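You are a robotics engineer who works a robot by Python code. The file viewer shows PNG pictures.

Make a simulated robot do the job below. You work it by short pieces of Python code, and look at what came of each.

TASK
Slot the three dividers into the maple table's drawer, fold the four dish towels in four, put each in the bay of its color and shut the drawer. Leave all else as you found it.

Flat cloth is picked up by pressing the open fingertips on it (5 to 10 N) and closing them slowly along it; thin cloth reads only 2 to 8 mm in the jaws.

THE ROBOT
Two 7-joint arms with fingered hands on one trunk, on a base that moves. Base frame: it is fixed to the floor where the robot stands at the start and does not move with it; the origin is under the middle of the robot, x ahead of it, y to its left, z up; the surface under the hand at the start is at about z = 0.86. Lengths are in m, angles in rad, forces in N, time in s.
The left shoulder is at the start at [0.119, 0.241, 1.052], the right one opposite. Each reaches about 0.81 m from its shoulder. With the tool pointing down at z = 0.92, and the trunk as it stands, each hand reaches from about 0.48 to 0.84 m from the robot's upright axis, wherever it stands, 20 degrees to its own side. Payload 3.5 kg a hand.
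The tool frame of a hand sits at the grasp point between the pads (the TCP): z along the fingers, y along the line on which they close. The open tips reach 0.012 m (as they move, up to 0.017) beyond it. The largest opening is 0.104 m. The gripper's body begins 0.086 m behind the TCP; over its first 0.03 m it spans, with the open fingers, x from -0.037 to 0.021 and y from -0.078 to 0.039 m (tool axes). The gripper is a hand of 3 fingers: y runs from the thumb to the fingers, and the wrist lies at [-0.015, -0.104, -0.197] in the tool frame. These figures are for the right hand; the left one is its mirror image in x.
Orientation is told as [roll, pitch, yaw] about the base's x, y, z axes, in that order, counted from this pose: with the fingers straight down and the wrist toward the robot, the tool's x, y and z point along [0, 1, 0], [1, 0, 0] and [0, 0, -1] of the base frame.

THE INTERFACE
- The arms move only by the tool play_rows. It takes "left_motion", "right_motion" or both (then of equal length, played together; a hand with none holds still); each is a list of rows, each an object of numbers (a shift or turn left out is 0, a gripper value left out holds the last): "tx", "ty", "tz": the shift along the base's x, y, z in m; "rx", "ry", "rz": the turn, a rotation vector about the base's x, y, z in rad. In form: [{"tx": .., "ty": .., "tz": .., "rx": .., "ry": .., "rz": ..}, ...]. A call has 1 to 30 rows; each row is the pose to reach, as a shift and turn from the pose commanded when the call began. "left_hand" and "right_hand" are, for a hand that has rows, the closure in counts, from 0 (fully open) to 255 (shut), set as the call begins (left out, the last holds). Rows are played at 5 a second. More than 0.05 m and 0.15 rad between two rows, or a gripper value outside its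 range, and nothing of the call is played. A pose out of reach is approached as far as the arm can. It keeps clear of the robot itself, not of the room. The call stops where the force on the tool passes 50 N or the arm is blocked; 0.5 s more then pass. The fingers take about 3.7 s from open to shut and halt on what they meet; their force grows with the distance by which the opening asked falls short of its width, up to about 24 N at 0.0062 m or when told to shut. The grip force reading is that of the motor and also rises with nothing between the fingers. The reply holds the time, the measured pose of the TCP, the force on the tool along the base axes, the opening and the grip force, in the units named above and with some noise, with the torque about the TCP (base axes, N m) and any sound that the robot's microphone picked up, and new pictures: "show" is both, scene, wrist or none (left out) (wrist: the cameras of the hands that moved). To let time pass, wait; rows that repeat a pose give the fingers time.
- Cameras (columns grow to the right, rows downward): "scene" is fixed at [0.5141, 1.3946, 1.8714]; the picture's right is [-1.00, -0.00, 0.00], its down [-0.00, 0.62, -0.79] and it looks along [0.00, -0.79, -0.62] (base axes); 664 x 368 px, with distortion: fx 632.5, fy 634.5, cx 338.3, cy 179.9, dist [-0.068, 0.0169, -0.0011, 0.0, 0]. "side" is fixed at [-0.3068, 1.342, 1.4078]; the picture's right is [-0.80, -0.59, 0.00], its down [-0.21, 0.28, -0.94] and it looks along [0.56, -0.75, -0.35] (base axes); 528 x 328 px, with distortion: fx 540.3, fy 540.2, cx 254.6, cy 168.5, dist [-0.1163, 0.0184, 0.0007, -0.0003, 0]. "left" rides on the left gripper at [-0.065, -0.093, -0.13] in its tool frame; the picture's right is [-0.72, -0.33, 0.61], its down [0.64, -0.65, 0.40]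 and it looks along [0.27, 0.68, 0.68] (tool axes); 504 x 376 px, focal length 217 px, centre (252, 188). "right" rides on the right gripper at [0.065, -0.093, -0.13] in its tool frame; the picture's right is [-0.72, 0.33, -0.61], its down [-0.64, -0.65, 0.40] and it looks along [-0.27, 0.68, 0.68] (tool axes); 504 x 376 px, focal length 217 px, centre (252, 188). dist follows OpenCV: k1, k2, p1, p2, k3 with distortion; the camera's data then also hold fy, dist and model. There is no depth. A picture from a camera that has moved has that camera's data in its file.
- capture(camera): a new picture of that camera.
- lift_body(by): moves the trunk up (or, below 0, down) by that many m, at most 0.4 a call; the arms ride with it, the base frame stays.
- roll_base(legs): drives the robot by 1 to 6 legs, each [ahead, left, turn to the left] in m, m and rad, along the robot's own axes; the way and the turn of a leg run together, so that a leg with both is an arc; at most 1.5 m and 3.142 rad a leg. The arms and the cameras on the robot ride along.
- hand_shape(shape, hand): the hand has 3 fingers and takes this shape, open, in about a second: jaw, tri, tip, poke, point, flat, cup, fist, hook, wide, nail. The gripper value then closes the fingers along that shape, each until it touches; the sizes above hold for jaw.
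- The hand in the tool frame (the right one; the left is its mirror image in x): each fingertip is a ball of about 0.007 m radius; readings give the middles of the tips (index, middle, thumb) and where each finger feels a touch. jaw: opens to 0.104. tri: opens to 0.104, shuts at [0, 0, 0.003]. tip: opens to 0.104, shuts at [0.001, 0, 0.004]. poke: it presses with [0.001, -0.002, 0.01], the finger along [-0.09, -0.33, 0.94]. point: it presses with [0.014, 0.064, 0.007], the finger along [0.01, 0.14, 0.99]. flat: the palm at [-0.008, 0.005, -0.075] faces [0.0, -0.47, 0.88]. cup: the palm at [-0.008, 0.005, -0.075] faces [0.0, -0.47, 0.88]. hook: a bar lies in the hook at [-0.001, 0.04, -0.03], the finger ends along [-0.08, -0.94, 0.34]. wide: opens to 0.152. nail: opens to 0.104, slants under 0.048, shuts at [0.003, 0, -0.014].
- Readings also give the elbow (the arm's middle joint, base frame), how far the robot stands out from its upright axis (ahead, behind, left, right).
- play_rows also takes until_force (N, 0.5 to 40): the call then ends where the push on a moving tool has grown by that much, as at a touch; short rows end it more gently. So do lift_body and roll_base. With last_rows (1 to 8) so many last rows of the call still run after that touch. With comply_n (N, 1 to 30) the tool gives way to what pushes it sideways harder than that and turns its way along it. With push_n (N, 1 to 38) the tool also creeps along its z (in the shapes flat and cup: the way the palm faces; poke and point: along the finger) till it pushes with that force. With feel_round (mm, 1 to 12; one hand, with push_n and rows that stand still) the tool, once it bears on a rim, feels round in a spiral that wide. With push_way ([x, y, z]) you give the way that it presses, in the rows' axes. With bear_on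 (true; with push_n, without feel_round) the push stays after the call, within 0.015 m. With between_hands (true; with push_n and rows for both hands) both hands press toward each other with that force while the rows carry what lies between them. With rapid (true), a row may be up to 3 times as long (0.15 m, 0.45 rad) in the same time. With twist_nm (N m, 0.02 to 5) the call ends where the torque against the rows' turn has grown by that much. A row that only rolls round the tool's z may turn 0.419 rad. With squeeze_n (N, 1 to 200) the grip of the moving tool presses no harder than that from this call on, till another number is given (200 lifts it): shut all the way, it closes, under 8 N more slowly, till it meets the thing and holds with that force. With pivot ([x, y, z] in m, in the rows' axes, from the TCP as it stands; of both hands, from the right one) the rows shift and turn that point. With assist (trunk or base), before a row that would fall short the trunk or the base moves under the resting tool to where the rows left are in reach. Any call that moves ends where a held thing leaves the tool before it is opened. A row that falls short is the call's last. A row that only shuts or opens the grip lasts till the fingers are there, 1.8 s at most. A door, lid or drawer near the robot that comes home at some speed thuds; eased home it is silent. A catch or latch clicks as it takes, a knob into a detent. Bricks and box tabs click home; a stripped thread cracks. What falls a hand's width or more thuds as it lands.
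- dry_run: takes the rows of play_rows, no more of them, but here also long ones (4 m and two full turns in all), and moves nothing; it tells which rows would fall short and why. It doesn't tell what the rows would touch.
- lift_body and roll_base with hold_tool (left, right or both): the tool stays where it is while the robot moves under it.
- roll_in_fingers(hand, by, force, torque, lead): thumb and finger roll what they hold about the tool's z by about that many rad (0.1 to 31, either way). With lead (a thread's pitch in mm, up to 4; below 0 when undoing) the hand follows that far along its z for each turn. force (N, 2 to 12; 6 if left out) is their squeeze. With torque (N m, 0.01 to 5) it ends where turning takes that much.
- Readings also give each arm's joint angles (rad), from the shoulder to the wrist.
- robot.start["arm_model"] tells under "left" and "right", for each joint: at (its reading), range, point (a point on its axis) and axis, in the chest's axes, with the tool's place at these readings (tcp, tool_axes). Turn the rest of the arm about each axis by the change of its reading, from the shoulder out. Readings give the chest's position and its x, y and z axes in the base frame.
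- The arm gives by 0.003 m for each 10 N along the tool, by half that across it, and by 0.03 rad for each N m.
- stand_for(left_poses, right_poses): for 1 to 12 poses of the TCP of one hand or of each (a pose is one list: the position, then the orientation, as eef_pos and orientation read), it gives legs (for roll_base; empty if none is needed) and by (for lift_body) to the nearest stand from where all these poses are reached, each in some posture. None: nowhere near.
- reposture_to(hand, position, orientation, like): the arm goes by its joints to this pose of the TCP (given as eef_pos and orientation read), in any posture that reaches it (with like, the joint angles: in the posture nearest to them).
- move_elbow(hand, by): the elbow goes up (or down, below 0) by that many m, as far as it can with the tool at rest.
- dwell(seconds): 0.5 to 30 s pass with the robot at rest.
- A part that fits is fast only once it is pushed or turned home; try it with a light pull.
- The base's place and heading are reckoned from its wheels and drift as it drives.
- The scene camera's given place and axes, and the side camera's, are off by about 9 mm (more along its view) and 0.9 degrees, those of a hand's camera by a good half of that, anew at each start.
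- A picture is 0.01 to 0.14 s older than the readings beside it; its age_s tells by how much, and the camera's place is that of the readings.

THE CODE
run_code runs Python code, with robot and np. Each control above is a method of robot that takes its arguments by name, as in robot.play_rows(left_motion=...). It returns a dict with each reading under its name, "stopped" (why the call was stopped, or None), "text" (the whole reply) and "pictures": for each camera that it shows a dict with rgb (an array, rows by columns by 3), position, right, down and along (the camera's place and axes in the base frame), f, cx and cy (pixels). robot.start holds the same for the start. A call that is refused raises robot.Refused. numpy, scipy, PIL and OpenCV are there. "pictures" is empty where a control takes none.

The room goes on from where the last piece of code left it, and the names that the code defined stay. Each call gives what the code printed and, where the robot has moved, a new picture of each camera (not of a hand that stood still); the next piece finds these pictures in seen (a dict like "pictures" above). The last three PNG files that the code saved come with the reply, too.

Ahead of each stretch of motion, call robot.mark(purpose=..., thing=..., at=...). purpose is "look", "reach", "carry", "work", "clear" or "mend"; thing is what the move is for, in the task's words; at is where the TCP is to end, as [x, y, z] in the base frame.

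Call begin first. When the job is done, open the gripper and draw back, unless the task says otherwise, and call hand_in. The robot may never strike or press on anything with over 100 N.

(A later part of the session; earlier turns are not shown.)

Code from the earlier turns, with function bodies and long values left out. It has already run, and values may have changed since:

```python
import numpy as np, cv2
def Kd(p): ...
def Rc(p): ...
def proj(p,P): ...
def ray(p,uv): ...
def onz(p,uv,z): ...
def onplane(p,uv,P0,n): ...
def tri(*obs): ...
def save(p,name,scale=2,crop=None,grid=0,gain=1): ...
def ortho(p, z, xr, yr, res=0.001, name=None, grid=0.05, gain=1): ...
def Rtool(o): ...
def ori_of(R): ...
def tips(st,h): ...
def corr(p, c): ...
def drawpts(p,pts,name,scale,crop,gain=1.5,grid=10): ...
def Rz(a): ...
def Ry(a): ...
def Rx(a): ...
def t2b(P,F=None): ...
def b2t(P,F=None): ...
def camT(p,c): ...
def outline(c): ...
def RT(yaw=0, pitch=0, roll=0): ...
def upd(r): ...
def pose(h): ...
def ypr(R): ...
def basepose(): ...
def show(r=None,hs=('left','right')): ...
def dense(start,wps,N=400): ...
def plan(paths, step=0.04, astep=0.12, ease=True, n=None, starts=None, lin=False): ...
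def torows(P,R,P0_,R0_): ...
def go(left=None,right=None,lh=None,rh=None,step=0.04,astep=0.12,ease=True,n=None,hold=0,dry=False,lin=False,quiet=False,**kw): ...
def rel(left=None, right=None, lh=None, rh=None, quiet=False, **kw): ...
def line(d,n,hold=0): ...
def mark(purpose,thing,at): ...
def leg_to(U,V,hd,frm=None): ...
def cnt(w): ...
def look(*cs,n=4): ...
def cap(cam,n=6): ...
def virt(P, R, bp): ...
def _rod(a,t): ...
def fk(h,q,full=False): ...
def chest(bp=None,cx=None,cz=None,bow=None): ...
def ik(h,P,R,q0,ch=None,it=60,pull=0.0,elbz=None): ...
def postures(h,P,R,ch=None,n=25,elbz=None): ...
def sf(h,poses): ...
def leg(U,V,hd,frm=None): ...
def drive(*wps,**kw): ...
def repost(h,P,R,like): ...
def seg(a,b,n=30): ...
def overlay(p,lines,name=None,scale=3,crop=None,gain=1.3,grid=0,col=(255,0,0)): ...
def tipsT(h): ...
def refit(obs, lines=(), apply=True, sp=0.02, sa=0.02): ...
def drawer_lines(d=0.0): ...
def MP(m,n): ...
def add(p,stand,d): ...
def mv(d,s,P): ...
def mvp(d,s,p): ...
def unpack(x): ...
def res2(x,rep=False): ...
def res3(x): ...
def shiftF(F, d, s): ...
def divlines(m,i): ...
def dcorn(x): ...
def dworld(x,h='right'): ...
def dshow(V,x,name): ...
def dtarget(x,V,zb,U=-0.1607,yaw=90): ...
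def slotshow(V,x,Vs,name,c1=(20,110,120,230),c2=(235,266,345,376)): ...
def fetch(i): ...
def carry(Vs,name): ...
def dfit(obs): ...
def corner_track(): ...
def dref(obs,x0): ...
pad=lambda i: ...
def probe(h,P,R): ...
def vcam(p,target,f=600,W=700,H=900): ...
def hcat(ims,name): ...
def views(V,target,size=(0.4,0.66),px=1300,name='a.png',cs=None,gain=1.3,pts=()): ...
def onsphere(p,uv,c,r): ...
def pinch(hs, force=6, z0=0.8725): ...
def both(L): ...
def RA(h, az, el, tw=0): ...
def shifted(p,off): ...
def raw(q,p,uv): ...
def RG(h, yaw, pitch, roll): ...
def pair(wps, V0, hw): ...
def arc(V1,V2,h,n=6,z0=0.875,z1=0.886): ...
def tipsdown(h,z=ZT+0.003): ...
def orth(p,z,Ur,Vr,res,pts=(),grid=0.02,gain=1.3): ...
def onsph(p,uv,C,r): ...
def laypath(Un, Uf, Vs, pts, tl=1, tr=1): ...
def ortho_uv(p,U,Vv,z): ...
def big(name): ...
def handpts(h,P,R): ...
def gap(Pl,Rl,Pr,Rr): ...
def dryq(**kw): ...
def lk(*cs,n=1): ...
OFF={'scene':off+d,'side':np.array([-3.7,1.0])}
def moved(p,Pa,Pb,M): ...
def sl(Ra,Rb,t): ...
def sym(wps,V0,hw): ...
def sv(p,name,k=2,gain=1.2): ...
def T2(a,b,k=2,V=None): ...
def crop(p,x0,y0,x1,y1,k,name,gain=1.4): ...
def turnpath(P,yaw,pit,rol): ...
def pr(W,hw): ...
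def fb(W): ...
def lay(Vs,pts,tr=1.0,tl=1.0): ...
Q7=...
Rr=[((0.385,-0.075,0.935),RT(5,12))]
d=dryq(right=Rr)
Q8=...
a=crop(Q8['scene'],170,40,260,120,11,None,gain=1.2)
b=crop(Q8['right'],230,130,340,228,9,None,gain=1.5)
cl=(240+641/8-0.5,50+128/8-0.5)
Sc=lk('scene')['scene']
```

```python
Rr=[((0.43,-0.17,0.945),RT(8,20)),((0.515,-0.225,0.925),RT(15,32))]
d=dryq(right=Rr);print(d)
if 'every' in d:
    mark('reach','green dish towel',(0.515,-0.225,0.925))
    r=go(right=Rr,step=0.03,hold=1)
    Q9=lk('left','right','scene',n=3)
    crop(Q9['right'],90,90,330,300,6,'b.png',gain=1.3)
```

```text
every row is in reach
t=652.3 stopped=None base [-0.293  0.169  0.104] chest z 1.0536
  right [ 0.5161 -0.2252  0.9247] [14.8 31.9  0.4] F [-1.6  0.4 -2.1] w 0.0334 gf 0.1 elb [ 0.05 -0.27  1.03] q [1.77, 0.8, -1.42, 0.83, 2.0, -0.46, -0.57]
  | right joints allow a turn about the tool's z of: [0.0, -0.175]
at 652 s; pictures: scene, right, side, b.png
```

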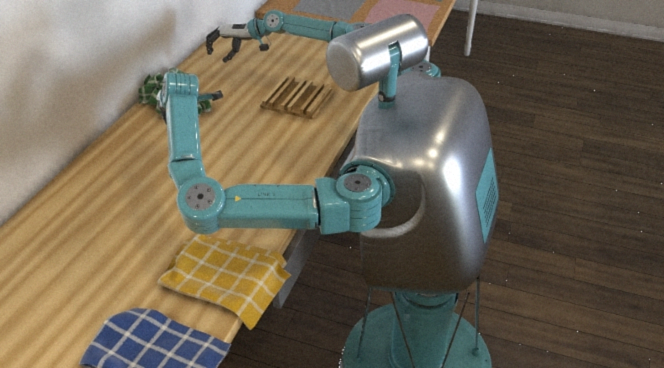

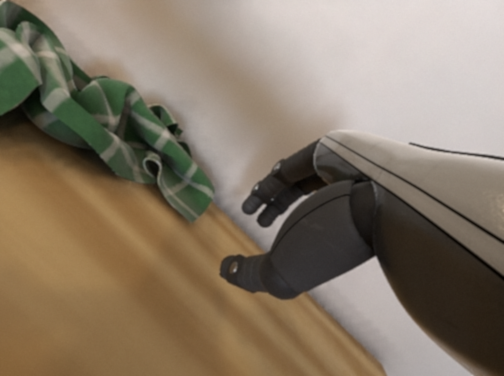

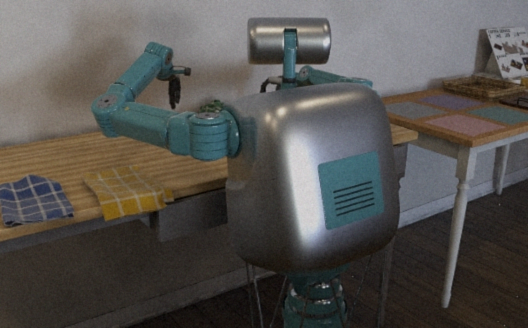

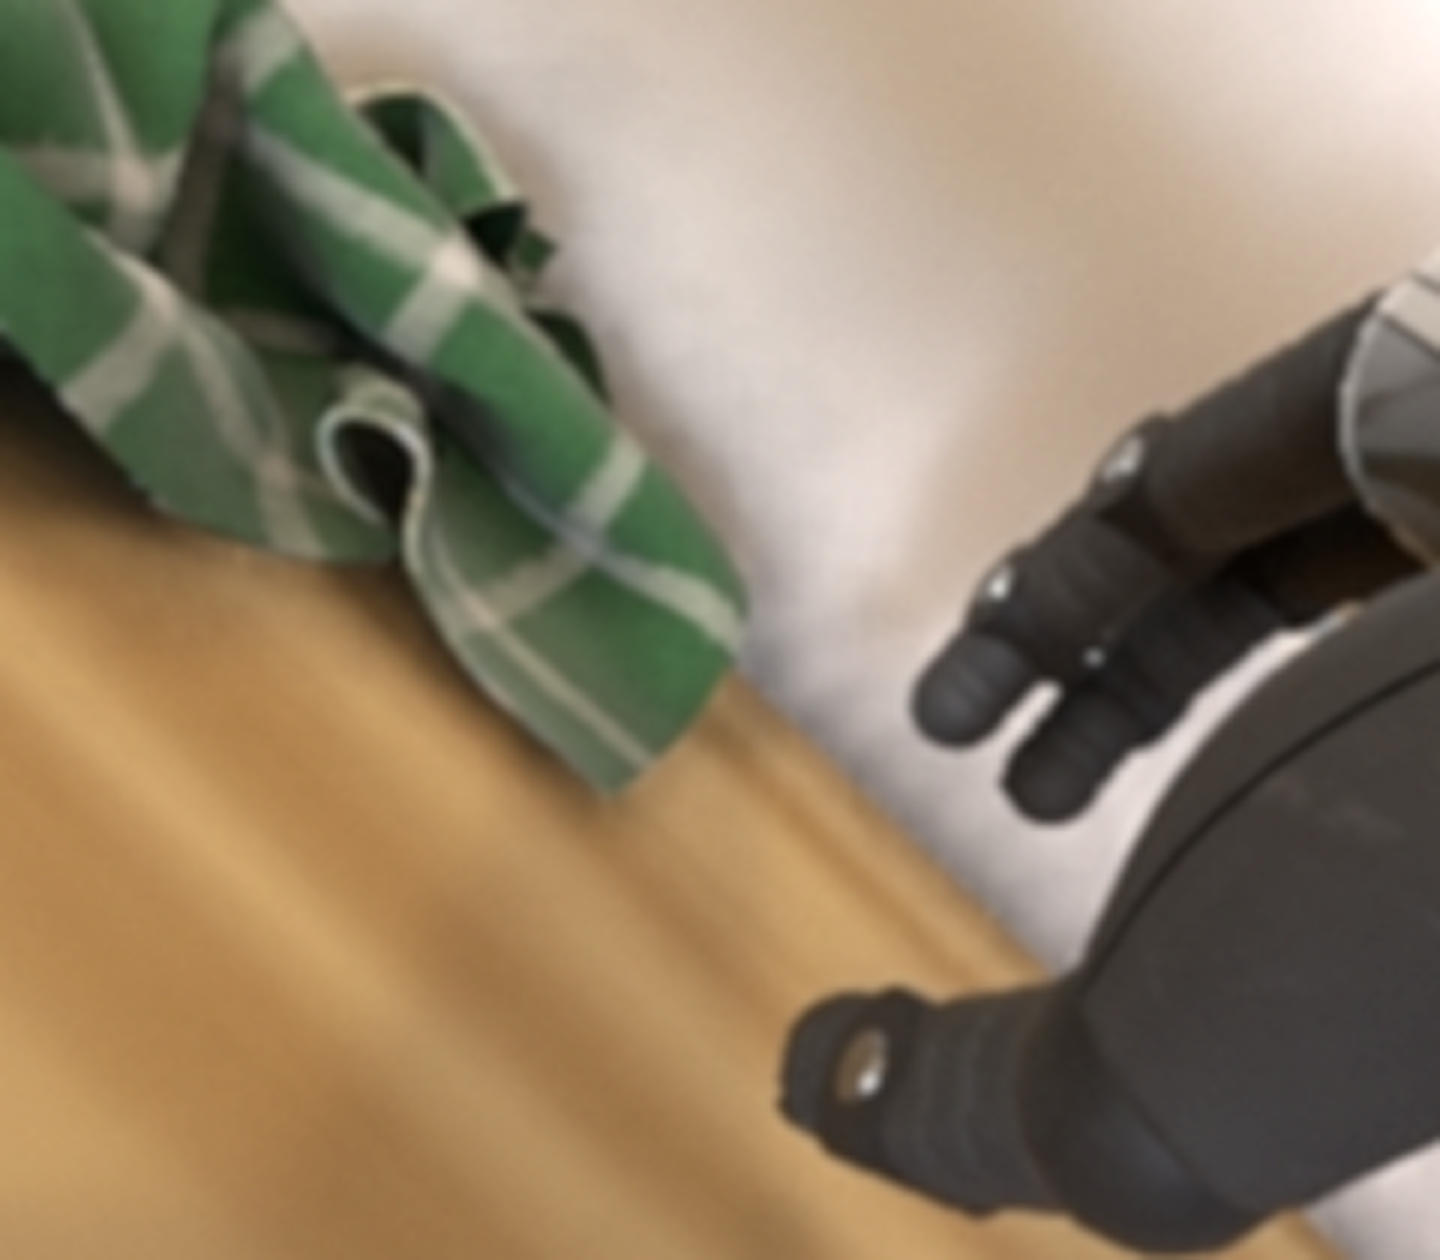

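```python
def R9(x,y): return (Q9['right'],(90+x/6-0.5,90+y/6-0.5))
def L8(x,y): return (Q8['left'],(240+x/8-0.5,50+y/8-0.5))
print('corner',tri(R9(612,797),L8(641,128)))
print('stripe end',tri(R9(652,765),L8(595,160)))
print('cross1',tri(R9(483,615),L8(567,212)))
print('stripe2 end',tri(R9(738,635),L8(450,178)))
print('cross2',tri(R9(580,550),L8(430,270)))
print('edge s1',tri(R9(460,635),L8(592,215)))
print('corner RR',tri(R9(612,797),(Q8['right'],(230+(1525-990)/9-0.5,130+735/9-0.5))))
```

```text
corner (array([ 0.5824, -0.184 ,  0.8615]), [0.3, 0.1])
stripe end (array([ 0.6022, -0.1835,  0.8594]), [1.2, 0.6])
cross1 (array([ 0.5855, -0.1434,  0.8682]), [0.5, 0.2])
stripe2 end (array([ 0.6437, -0.1744,  0.8767]), [0.3, 0.2])
cross2 (array([ 0.6351, -0.1371,  0.8698]), [0.7, 0.3])
edge s1 (array([ 0.5796, -0.144 ,  0.8647]), [0.1, 0.1])
corner RR (array([ 0.6026, -0.1823,  0.8489]), [0.5, 0.3])
at 652 s; pictures: none, as the robot has not moved
```

```python
mark('reach','green dish towel',(0.602,-0.168,0.885))
r=drive((-0.282,0.075,0),hold_tool='right')
show()
for pit in (30,34,38):
    R=RT(3,pit);P=np.array([0.597,-0.167,0.867])+0.008*R[:,1]-0.003*R[:,2]
    print(pit,np.round(P,3),dryq(right=[(P+np.array([-0.02,-0.015,0.035]),R),(P,R),(P-np.array([0,0,0.005]),R)])[:150])
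```

```text
t=654.9 stopped=None base [-0.282  0.08   0.047] chest z 1.0543
  left [0.3702 0.1563 0.9998] [-35.   10.1   0. ] F [-0.8  1.3  0.3] w 0.0273 gf 0.0 elb [0.11 0.45 1.06] q [1.85, 0.54, -1.13, 1.56, 1.25, -1.24, 0.39]
  right [ 0.5165 -0.2237  0.9247] [14.9 31.9  0.2] F [-0.4 -0.4 -2.4] w 0.0334 gf 0.0 elb [ 0.07 -0.36  1.07] q [1.98, 0.8, -1.85, 1.18, 1.33, -0.25, 0.42]
t=654.9 stopped=None base [-0.282  0.08   0.047] chest z 1.0543
  left [0.3702 0.1563 0.9998] [-35.   10.1   0. ] F [-0.8  1.3  0.3] w 0.0273 gf 0.0 elb [0.11 0.45 1.06] q [1.85, 0.54, -1.13, 1.56, 1.25, -1.24, 0.39]
  right [ 0.5165 -0.2237  0.9247] [14.9 31.9  0.2] F [-0.4 -0.4 -2.4] w 0.0334 gf 0.0 elb [ 0.07 -0.36  1.07] q [1.98, 0.8, -1.85, 1.18, 1.33, -0.25, 0.42]
30 [ 0.602 -0.167  0.874] every row is in reach
34 [ 0.602 -0.167  0.874] every row is in reach
38 [ 0.601 -0.167  0.874] every row is in reach
at 655 s; pictures: scene, left, side
```

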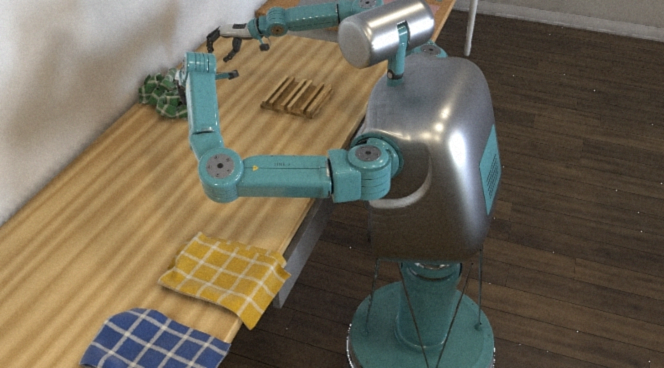

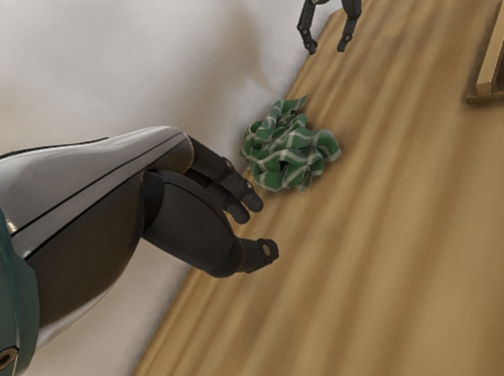

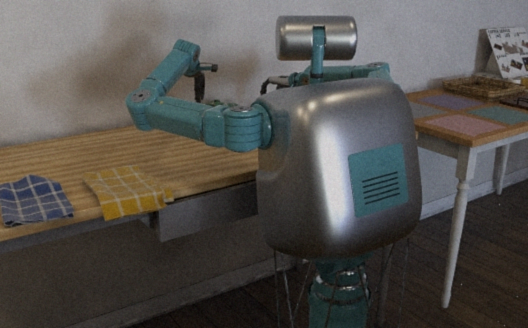

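```python
R=RT(3,32);P=np.array([0.598,-0.166,0.867])+0.014*R[:,1]-0.003*R[:,2]
mark('reach','green dish towel',P)
r=go(right=[(P+np.array([-0.03,-0.022,0.04]),RT(8,32)),(P+np.array([0,0,0.012]),R)],rh=cnt(0.012),step=0.02,hold=1)
Q10=lk('left','right',n=2);tp=tipsT('right');print(tp)
ims=[orth(Q10[c],0.863,(0.50,0.68),(-0.26,-0.06),0.0003,pts=tp) for c in ('left','right')]
hcat(ims,'a.png')
```

```text
t=657.2 stopped=None base [-0.282  0.08   0.047] chest z 1.0549
  right [ 0.6079 -0.1662  0.8887] [ 3.2 32.1 -0.2] F [-1.1  0.8 -2.1] w 0.0109 gf 0.1 elb [ 0.14 -0.19  1.02] q [1.78, 0.17, -1.71, 0.25, 1.58, -0.26, 0.12]
  | right joints allow a turn about the tool's z of: [0.175, 0.0]
[[ 0.6216 -0.1599  0.892 ]
 [ 0.6225 -0.1769  0.8923]
 [ 0.5992 -0.1666  0.8799]]
at 657 s; pictures: scene, right, side, a.png
```

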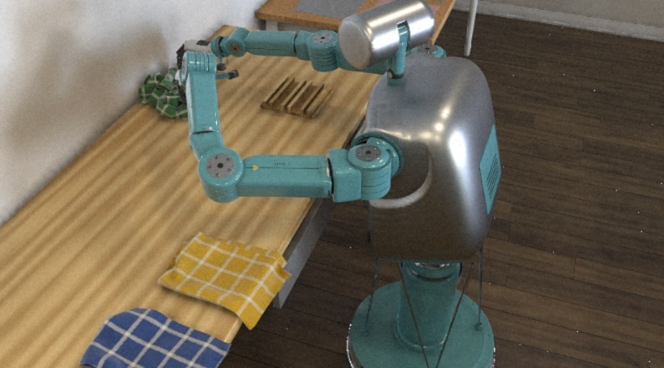

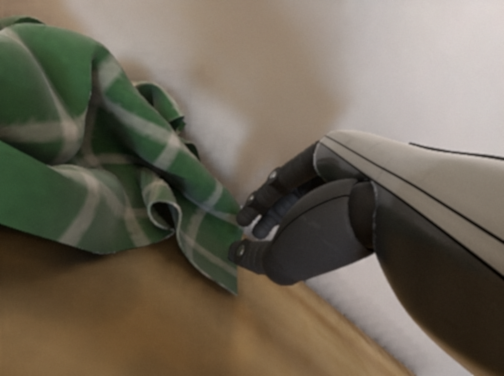

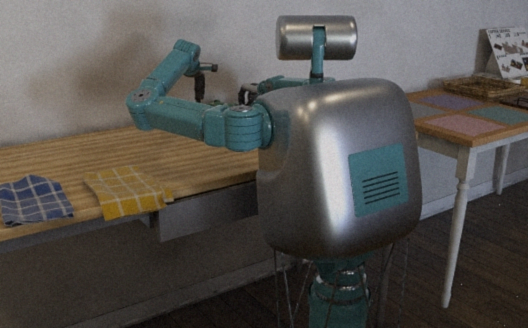

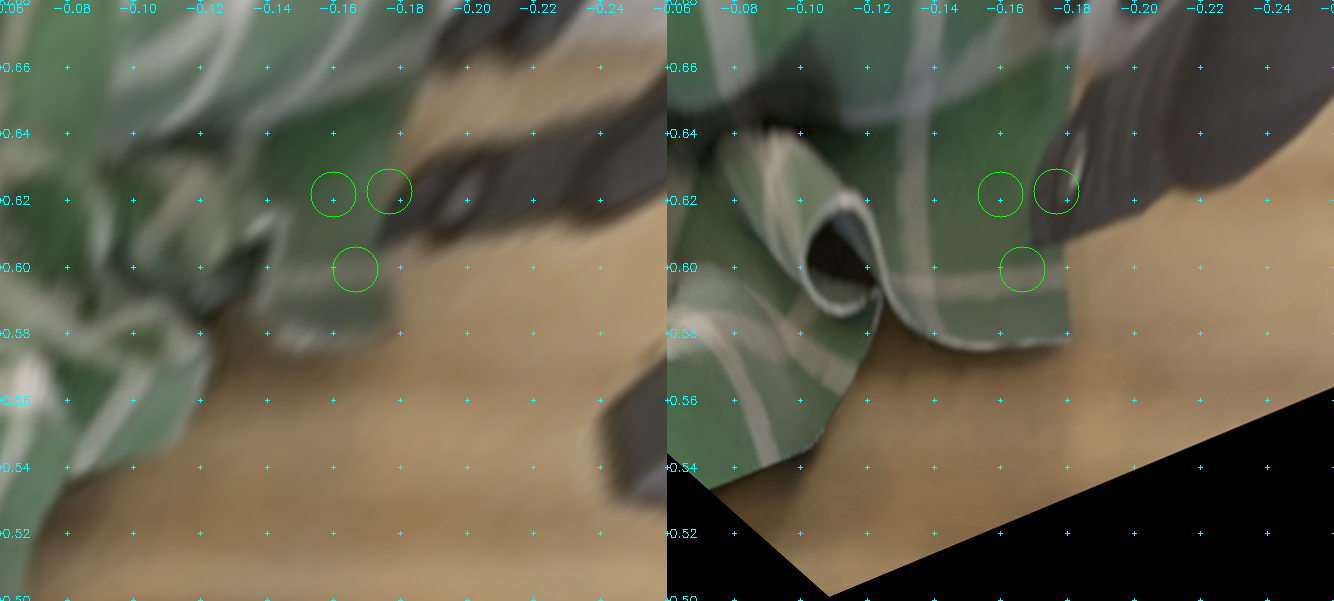

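```python
mark('work','green dish towel',(0.485,-0.195,0.876))
r=rel(right=[(-0.002,0.002,-0.005),(-0.003,0.003,-0.009),(-0.003,0.003,-0.012),(-0.003,0.003,-0.015)],until_force=3.5)
rows=[(-0.12*t,-0.035*t,0) for t in [0.03,0.1,0.2,0.32,0.44,0.56,0.68,0.8,0.9,0.97,1.0]]
r=rel(right=rows,push_n=4,push_way=[0,0,-1])
Q10=lk('left','right',n=2);tp=tipsT('right');print(tp)
ims=[orth(Q10[c],0.863,(0.40,0.66),(-0.28,-0.02),0.0004,pts=tp) for c in ('left','right')]
hcat(ims,'a.png')
```

```text
t=658.8 stopped=stopped in row 4 (right hand): the force on the tool changed by as much as was asked; the commanded pose now lies on the row's line, as far along as the tool got base [-0.282  0.08   0.047] chest z 1.0542
  right [ 0.6055 -0.1627  0.879 ] [ 3.2 32.1 -0.2] F [0.2 1.1 0.2] w 0.0126 gf 0.1 elb [ 0.14 -0.2   1.02] q [1.79, 0.22, -1.79, 0.37, 1.38, -0.24, 0.41]
  | right joints allow a turn about the tool's z of: [0.0, 0.0]
  | stopped in row 4 (right hand): the force on the tool changed by as much as was asked; the commanded pose now lies on the row's line, as far along as the tool got
t=661.5 stopped=None base [-0.282  0.08   0.047] chest z 1.0543
  right [ 0.4857 -0.1968  0.8799] [ 3.2 32.4 -0.1] F [1.2 0.5 5.4] w 0.0126 gf 0.1 elb [ 0.06 -0.37  1.03] q [1.78, 0.84, -1.65, 1.5, 0.39, -0.63, 1.3]
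  | right joints allow a turn about the tool's z of: [2.094, -0.698]
[[ 0.4993 -0.1905  0.8833]
 [ 0.5002 -0.2075  0.8835]
 [ 0.4755 -0.1981  0.8701]]
at 661 s; pictures: scene, right, side, a.png
```

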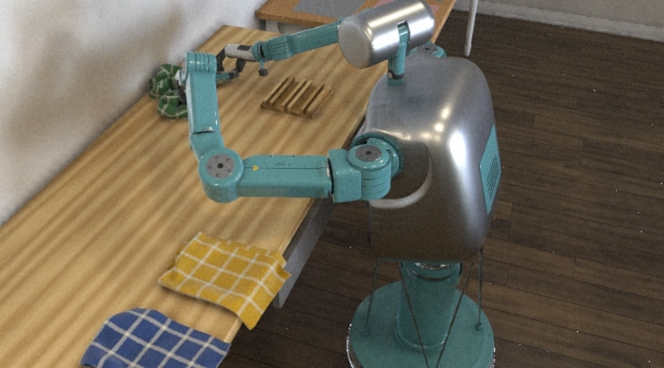

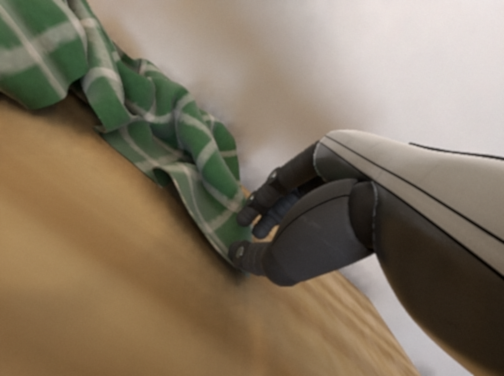

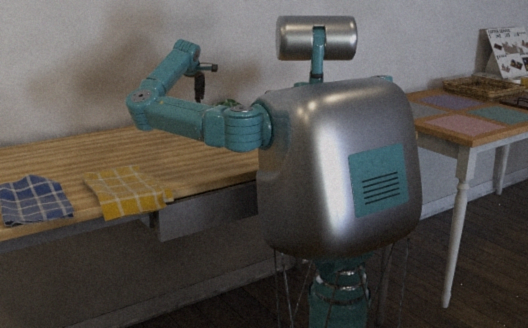

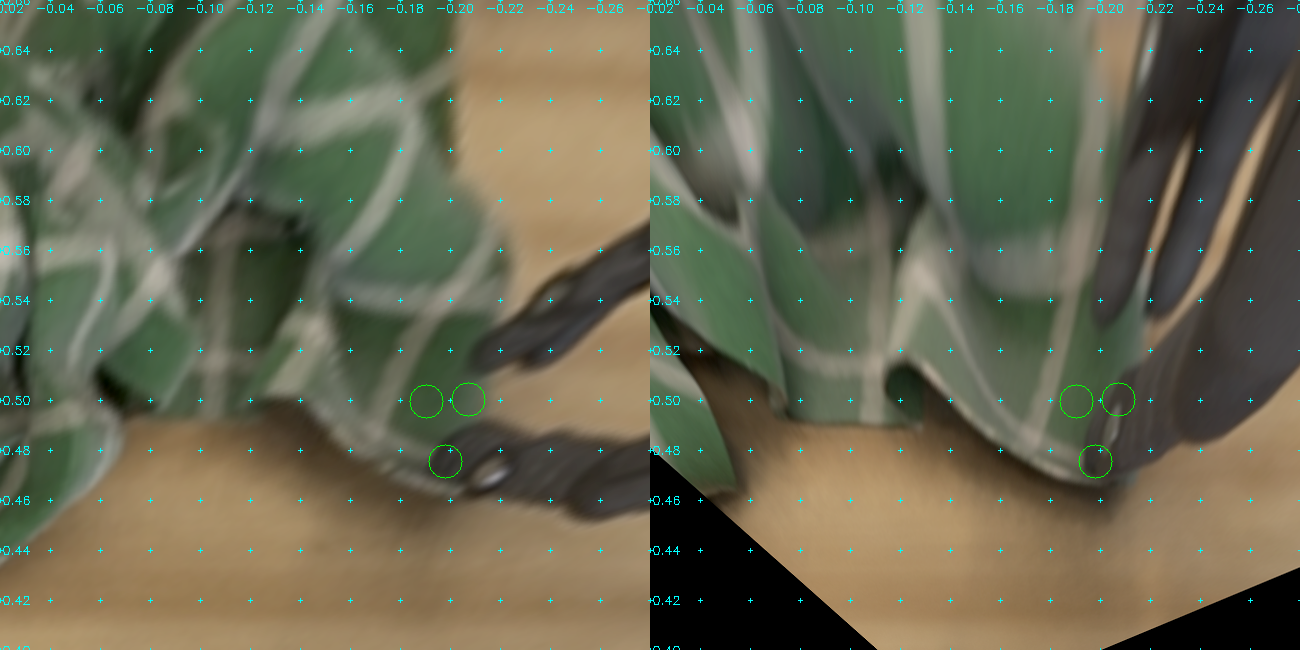

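```python
Rr=[((0.484,-0.198,0.893),RT(8,26)),((0.477,-0.198,0.902),RT(24,0))]
d=dryq(right=Rr+[((0.477,-0.198,0.868),RT(24,0))]);print(d)
if 'every' in d:
    mark('reach','green dish towel',(0.477,-0.198,0.872))
    r=go(right=Rr,rh=cnt(0.036),step=0.02,hold=1)
    Q10=lk('left','right',n=2);tp=tipsT('right');print(tp)
    ims=[orth(Q10[c],0.863,(0.40,0.62),(-0.28,-0.06),0.0003,pts=tp) for c in ('left','right')]
    hcat(ims,'a.png')
```

```text
every row is in reach
t=663.9 stopped=None base [-0.282  0.08   0.047] chest z 1.0542
  right [ 0.477  -0.1997  0.8977] [23.6 -0.3 -0.1] F [-0.5 -0.9 -0.7] w 0.0374 gf 0.0 elb [ 0.11 -0.29  1.08] q [1.99, 0.51, -1.72, 0.74, 1.85, -0.98, -0.23]
  | right joints allow a turn about the tool's z of: [1.396, -0.175]
[[ 0.4955 -0.1842  0.8931]
 [ 0.5044 -0.1996  0.8937]
 [ 0.4518 -0.2106  0.8953]]
at 664 s; pictures: scene, right, side, a.png
```

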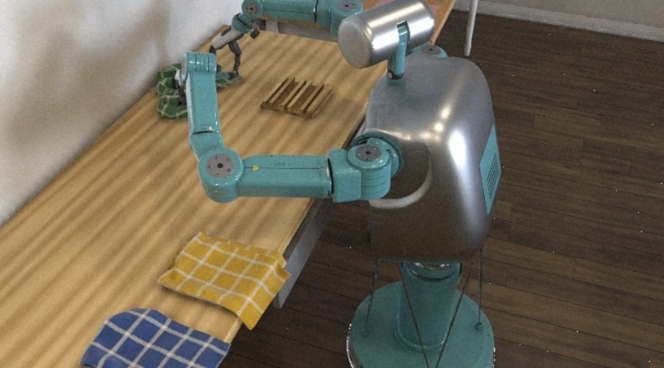

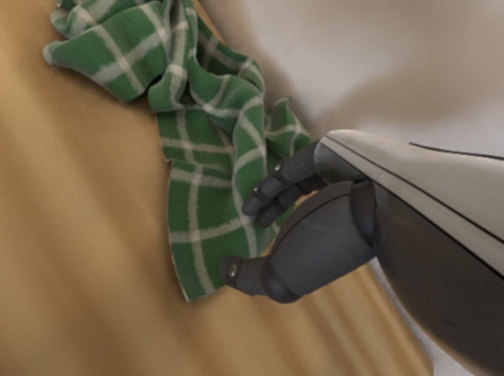

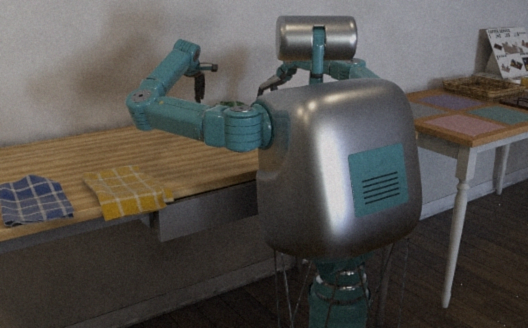

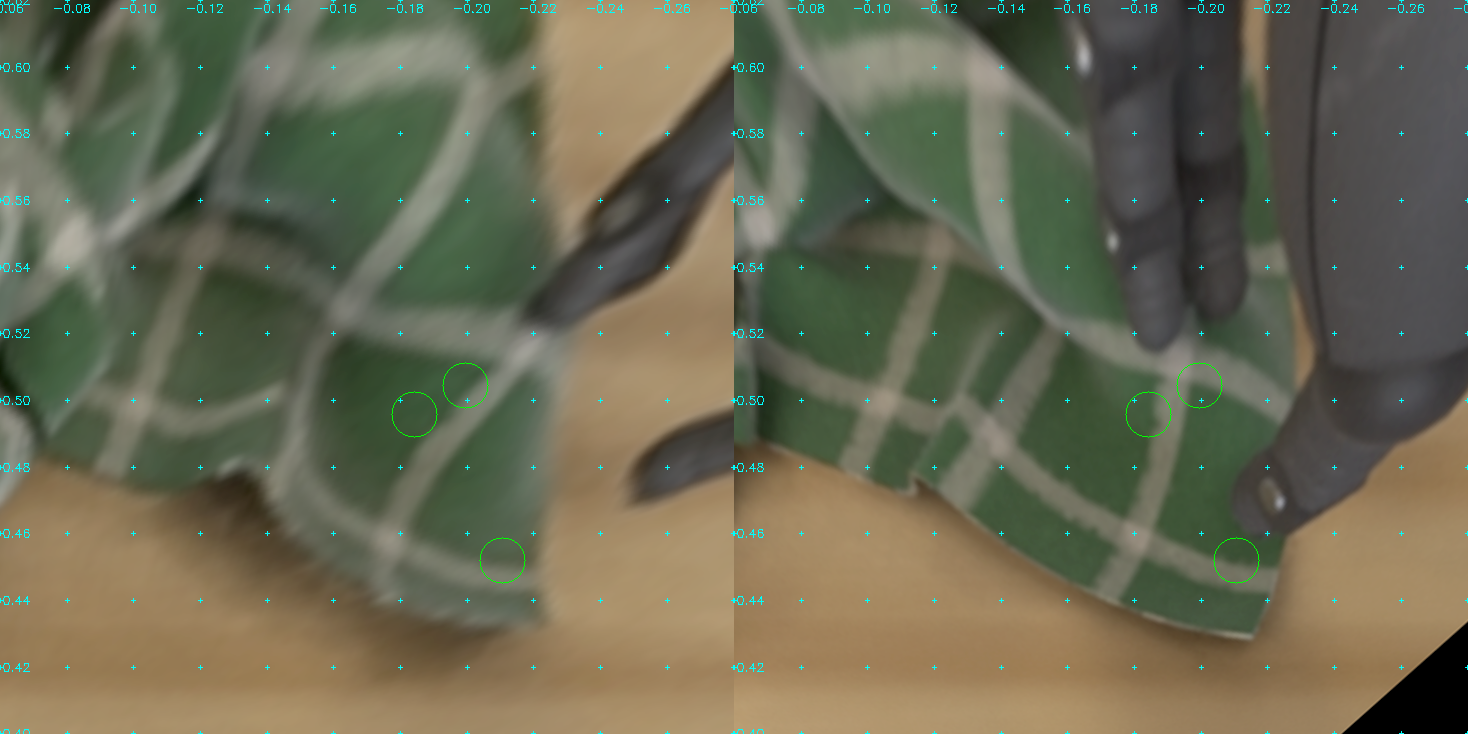

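```python
r=go(right=[((0.452,-0.205,0.895),RT(28,0)),((0.446,-0.207,0.879),RT(29,0))],step=0.012,quiet=True)
r=pinch(['right'])
Q10=lk('left','right',n=2)
crop(Q10['right'],150,150,330,330,6,'a.png',gain=1.4)
```

```text
t=670.2 stopped=None base [-0.282  0.08   0.047] chest z 1.0544
  right [ 0.4471 -0.2066  0.872 ] [29.   0.3 -0.2] F [-0.8 -1.1  7.3] w 0.0 gf 24.2 elb [ 0.09 -0.33  1.07] q [1.97, 0.67, -1.75, 0.99, 1.85, -0.9, -0.25]
  | right joints allow a turn about the tool's z of: [1.92, -0.349]
right z at touch 0.8727 [[0.0056, -0.0004, 0.0023], [-0.0097, -0.0026, 0.0027], [-0.0015, -0.0024, 0.0016]]
at 670 s; pictures: scene, right, side, a.png
```

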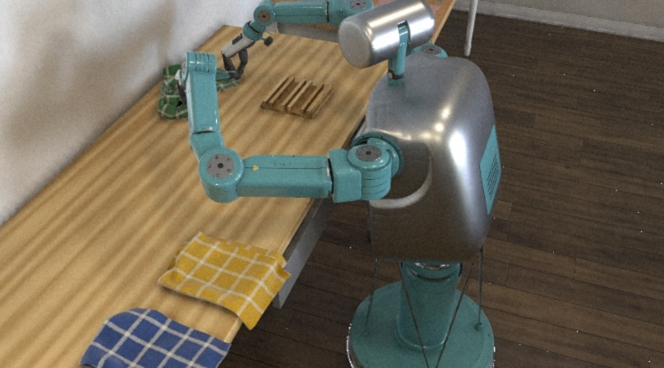

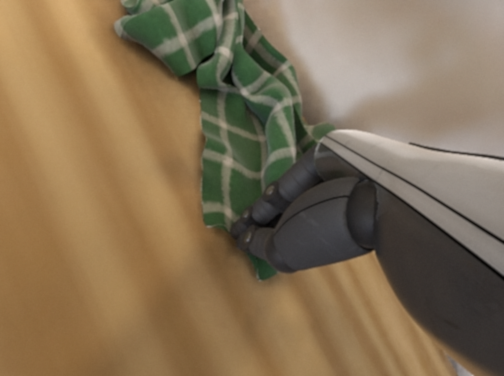

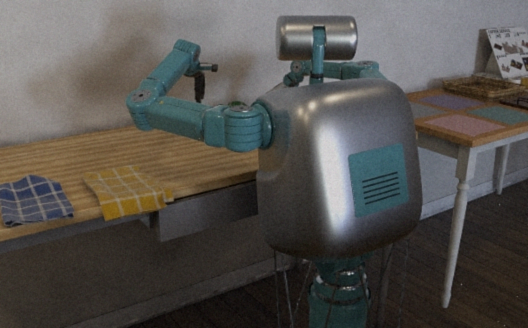

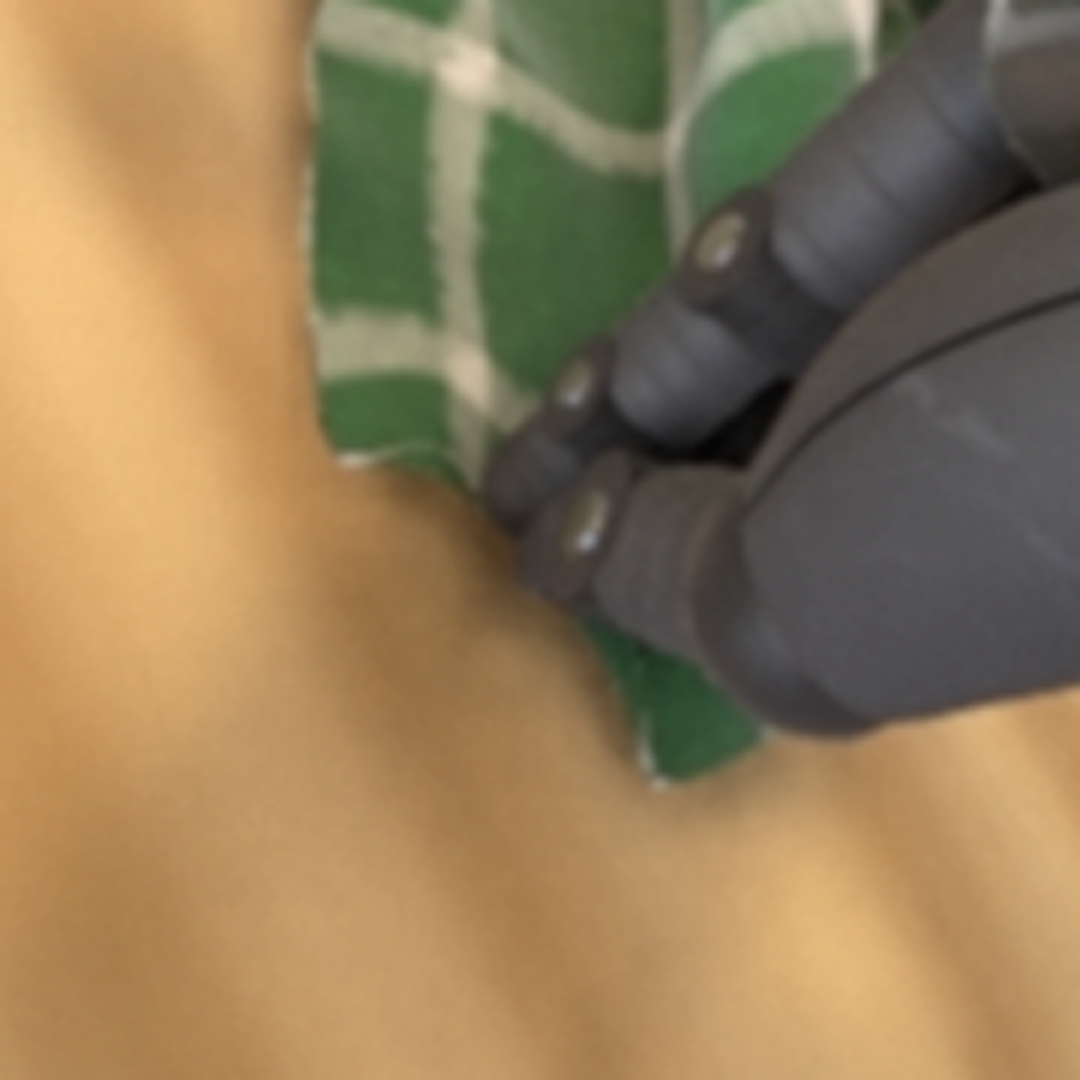

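```python
mark('carry','green dish towel',(0.25,-0.02,1.44))
r=go(right=[((0.445,-0.2,0.90),RT(29,2)),((0.435,-0.17,0.97),RT(30,6,3))],step=0.02,hold=0)
Q10=lk('left','right',n=1)
a=crop(Q10['right'],150,150,330,330,5,None,gain=1.4);b=crop(Q10['left'],240,0,420,180,5,None,gain=1.4);hcat([a,b],'a.png')
```

```text
t=672.1 stopped=None base [-0.282  0.08   0.047] chest z 1.056
  right [ 0.434  -0.1702  0.9656] [30.2  5.6  3.1] F [-0.1 -0.4 -0.4] w 0.0 gf 3.2 elb [ 0.08 -0.34  1.11] q [2.11, 0.7, -1.7, 1.12, 1.88, -0.97, -0.14]
  | right joints allow a turn about the tool's z of: [1.92, -0.524]
at 672 s; pictures: scene, right, side, a.png
```

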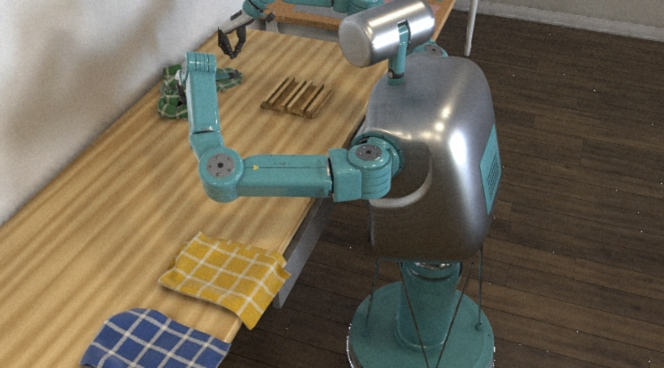

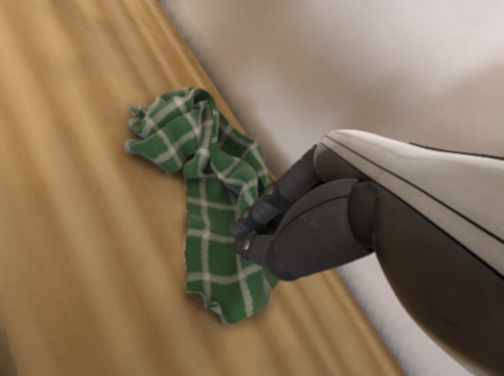

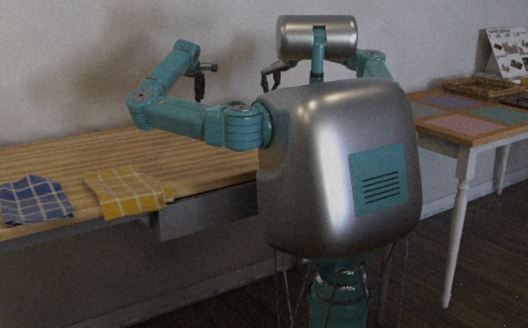

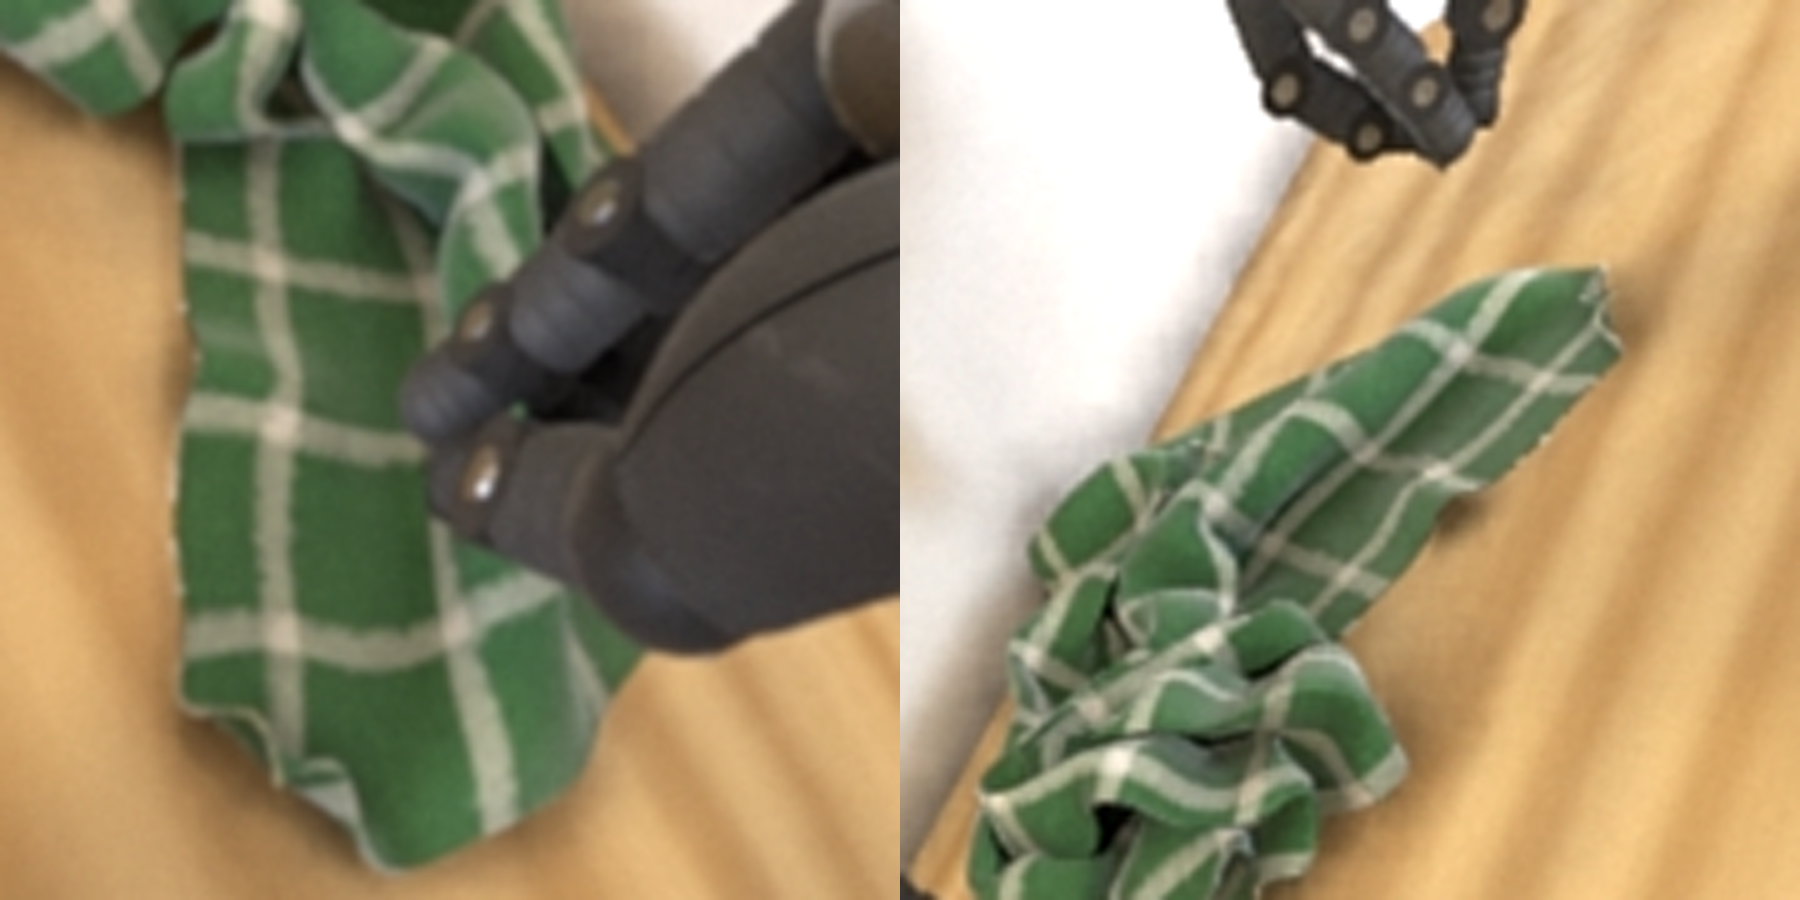

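```python
Q10=lk('left','right','scene',n=4)
ims=[orth(Q10[c],0.864,(0.38,0.58),(-0.28,-0.08),0.0003,gain=1.5) for c in ('left','right')]
hcat(ims,'a.png')
def RR(x,y): return (Q10['right'],(150+x/5-0.5,150+y/5-0.5))
def LL(x,y): return (Q10['left'],(240+(x-900)/5-0.5,y/5-0.5))
print(tri(RR(183,700),LL(1622,355)),tri(RR(385,872),LL(1605,268)),tri(RR(280,635),LL(1543,380)),tri(RR(455,635),LL(1460,352)),tri(RR(285,775),LL(1600,310)),tri(RR(500,825),LL(1522,270)))
crop(Q10['right'],170,260,280,340,12,'b.png',gain=1.7)
```

```text
(array([ 0.4219, -0.1844,  0.8611]), [0.5, 0.3]) (array([ 0.4422, -0.2352,  0.8625]), [0.2, 0.1]) (array([ 0.4476, -0.1845,  0.8605]), [0.1, 0.1]) (array([ 0.4833, -0.2066,  0.8674]), [0.7, 0.4]) (array([ 0.4333, -0.2073,  0.8647]), [1.2, 0.7]) (array([ 0.4707, -0.2438,  0.8676]), [2.2, 1.2])
at 672 s; pictures: a.png, b.png
```

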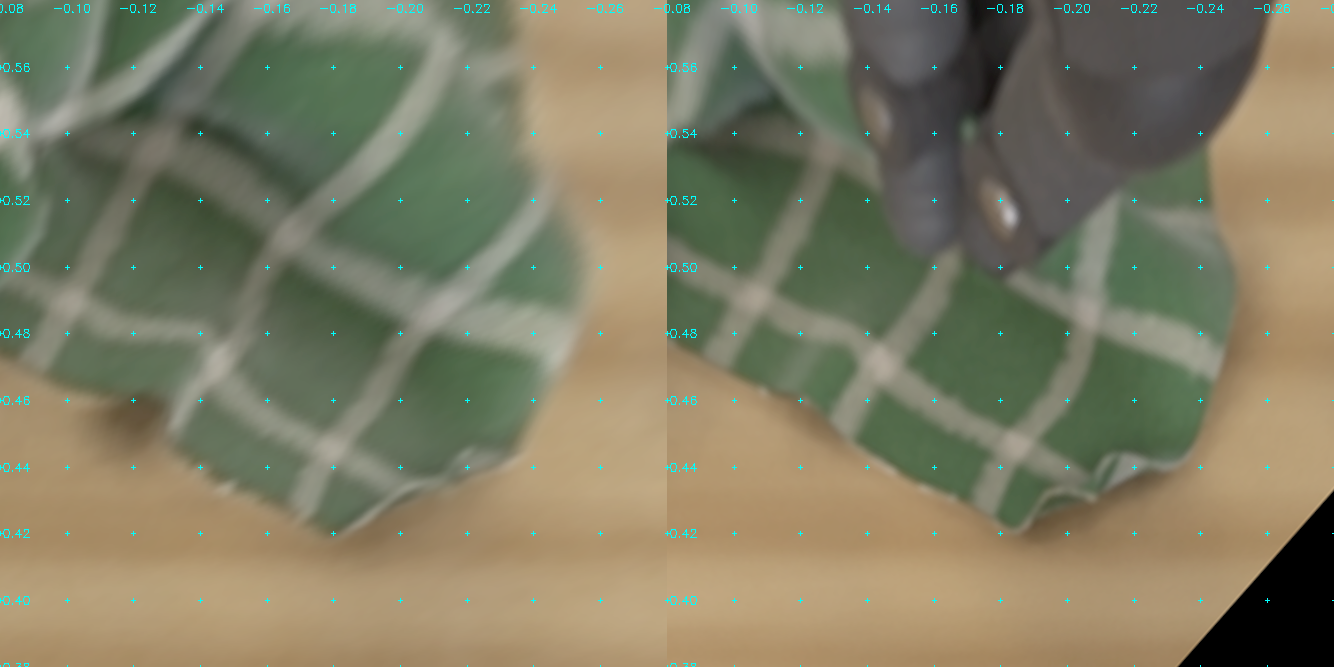

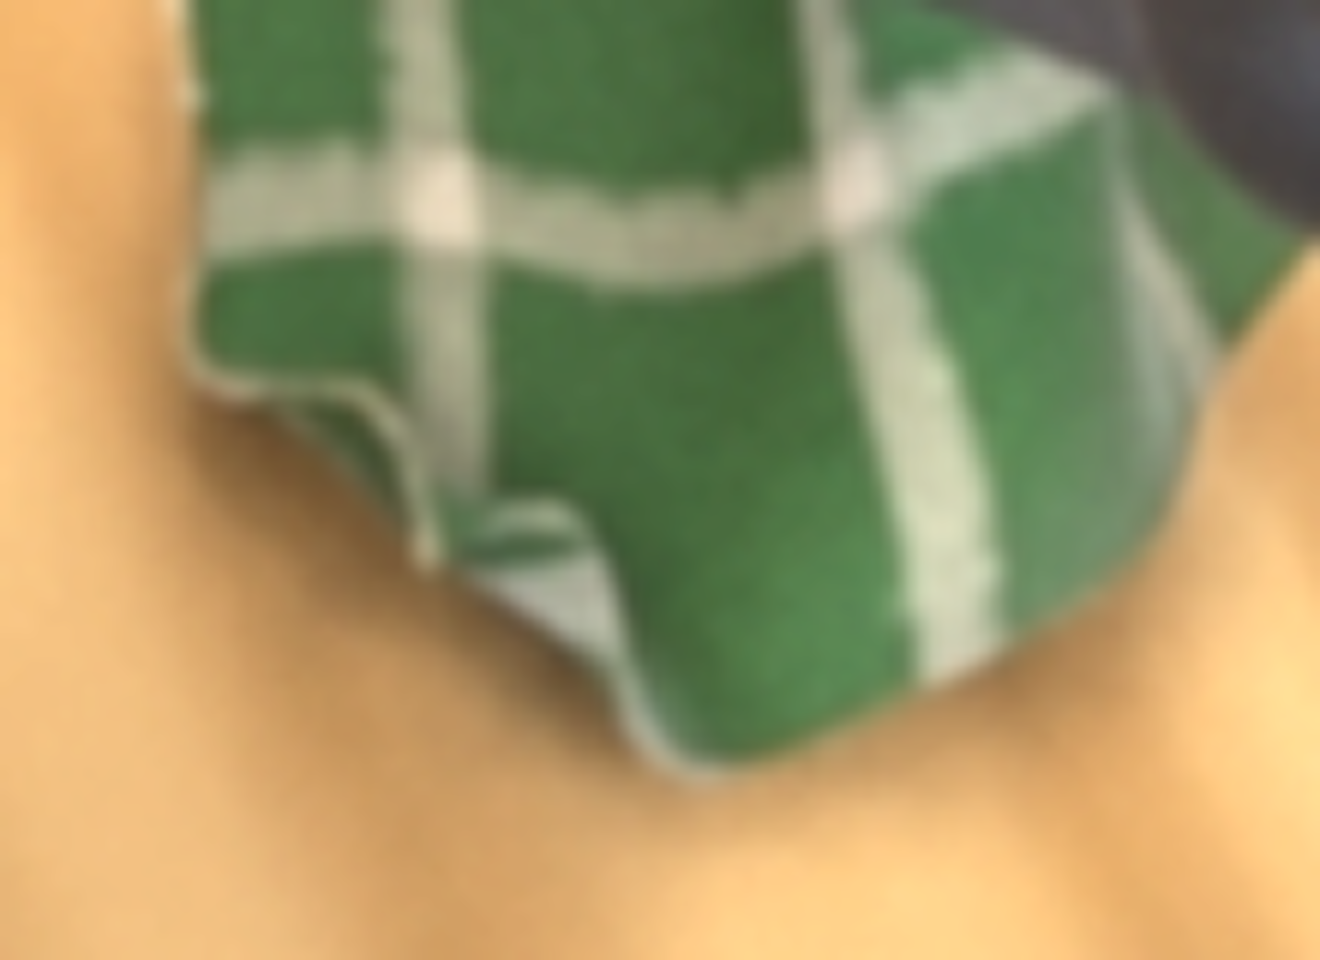

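```python
mark('mend','green dish towel',(0.447,-0.204,0.872))
r=go(right=[((0.44,-0.195,0.93),RT(24,2)),((0.445,-0.2045,0.895),RT(22,0))],rh=cnt(0.034),step=0.02,hold=1,quiet=True)
Q10=lk('left','right',n=2);tp=tipsT('right');print(tp)
ims=[orth(Q10[c],0.864,(0.38,0.58),(-0.28,-0.08),0.0003,gain=1.5,pts=tp) for c in ('left','right')]
hcat(ims,'a.png')
```

```text
[[ 0.4651 -0.1893  0.8912]
 [ 0.4717 -0.2053  0.891 ]
 [ 0.4217 -0.2151  0.8919]]
at 674 s; pictures: scene, right, side, a.png
```

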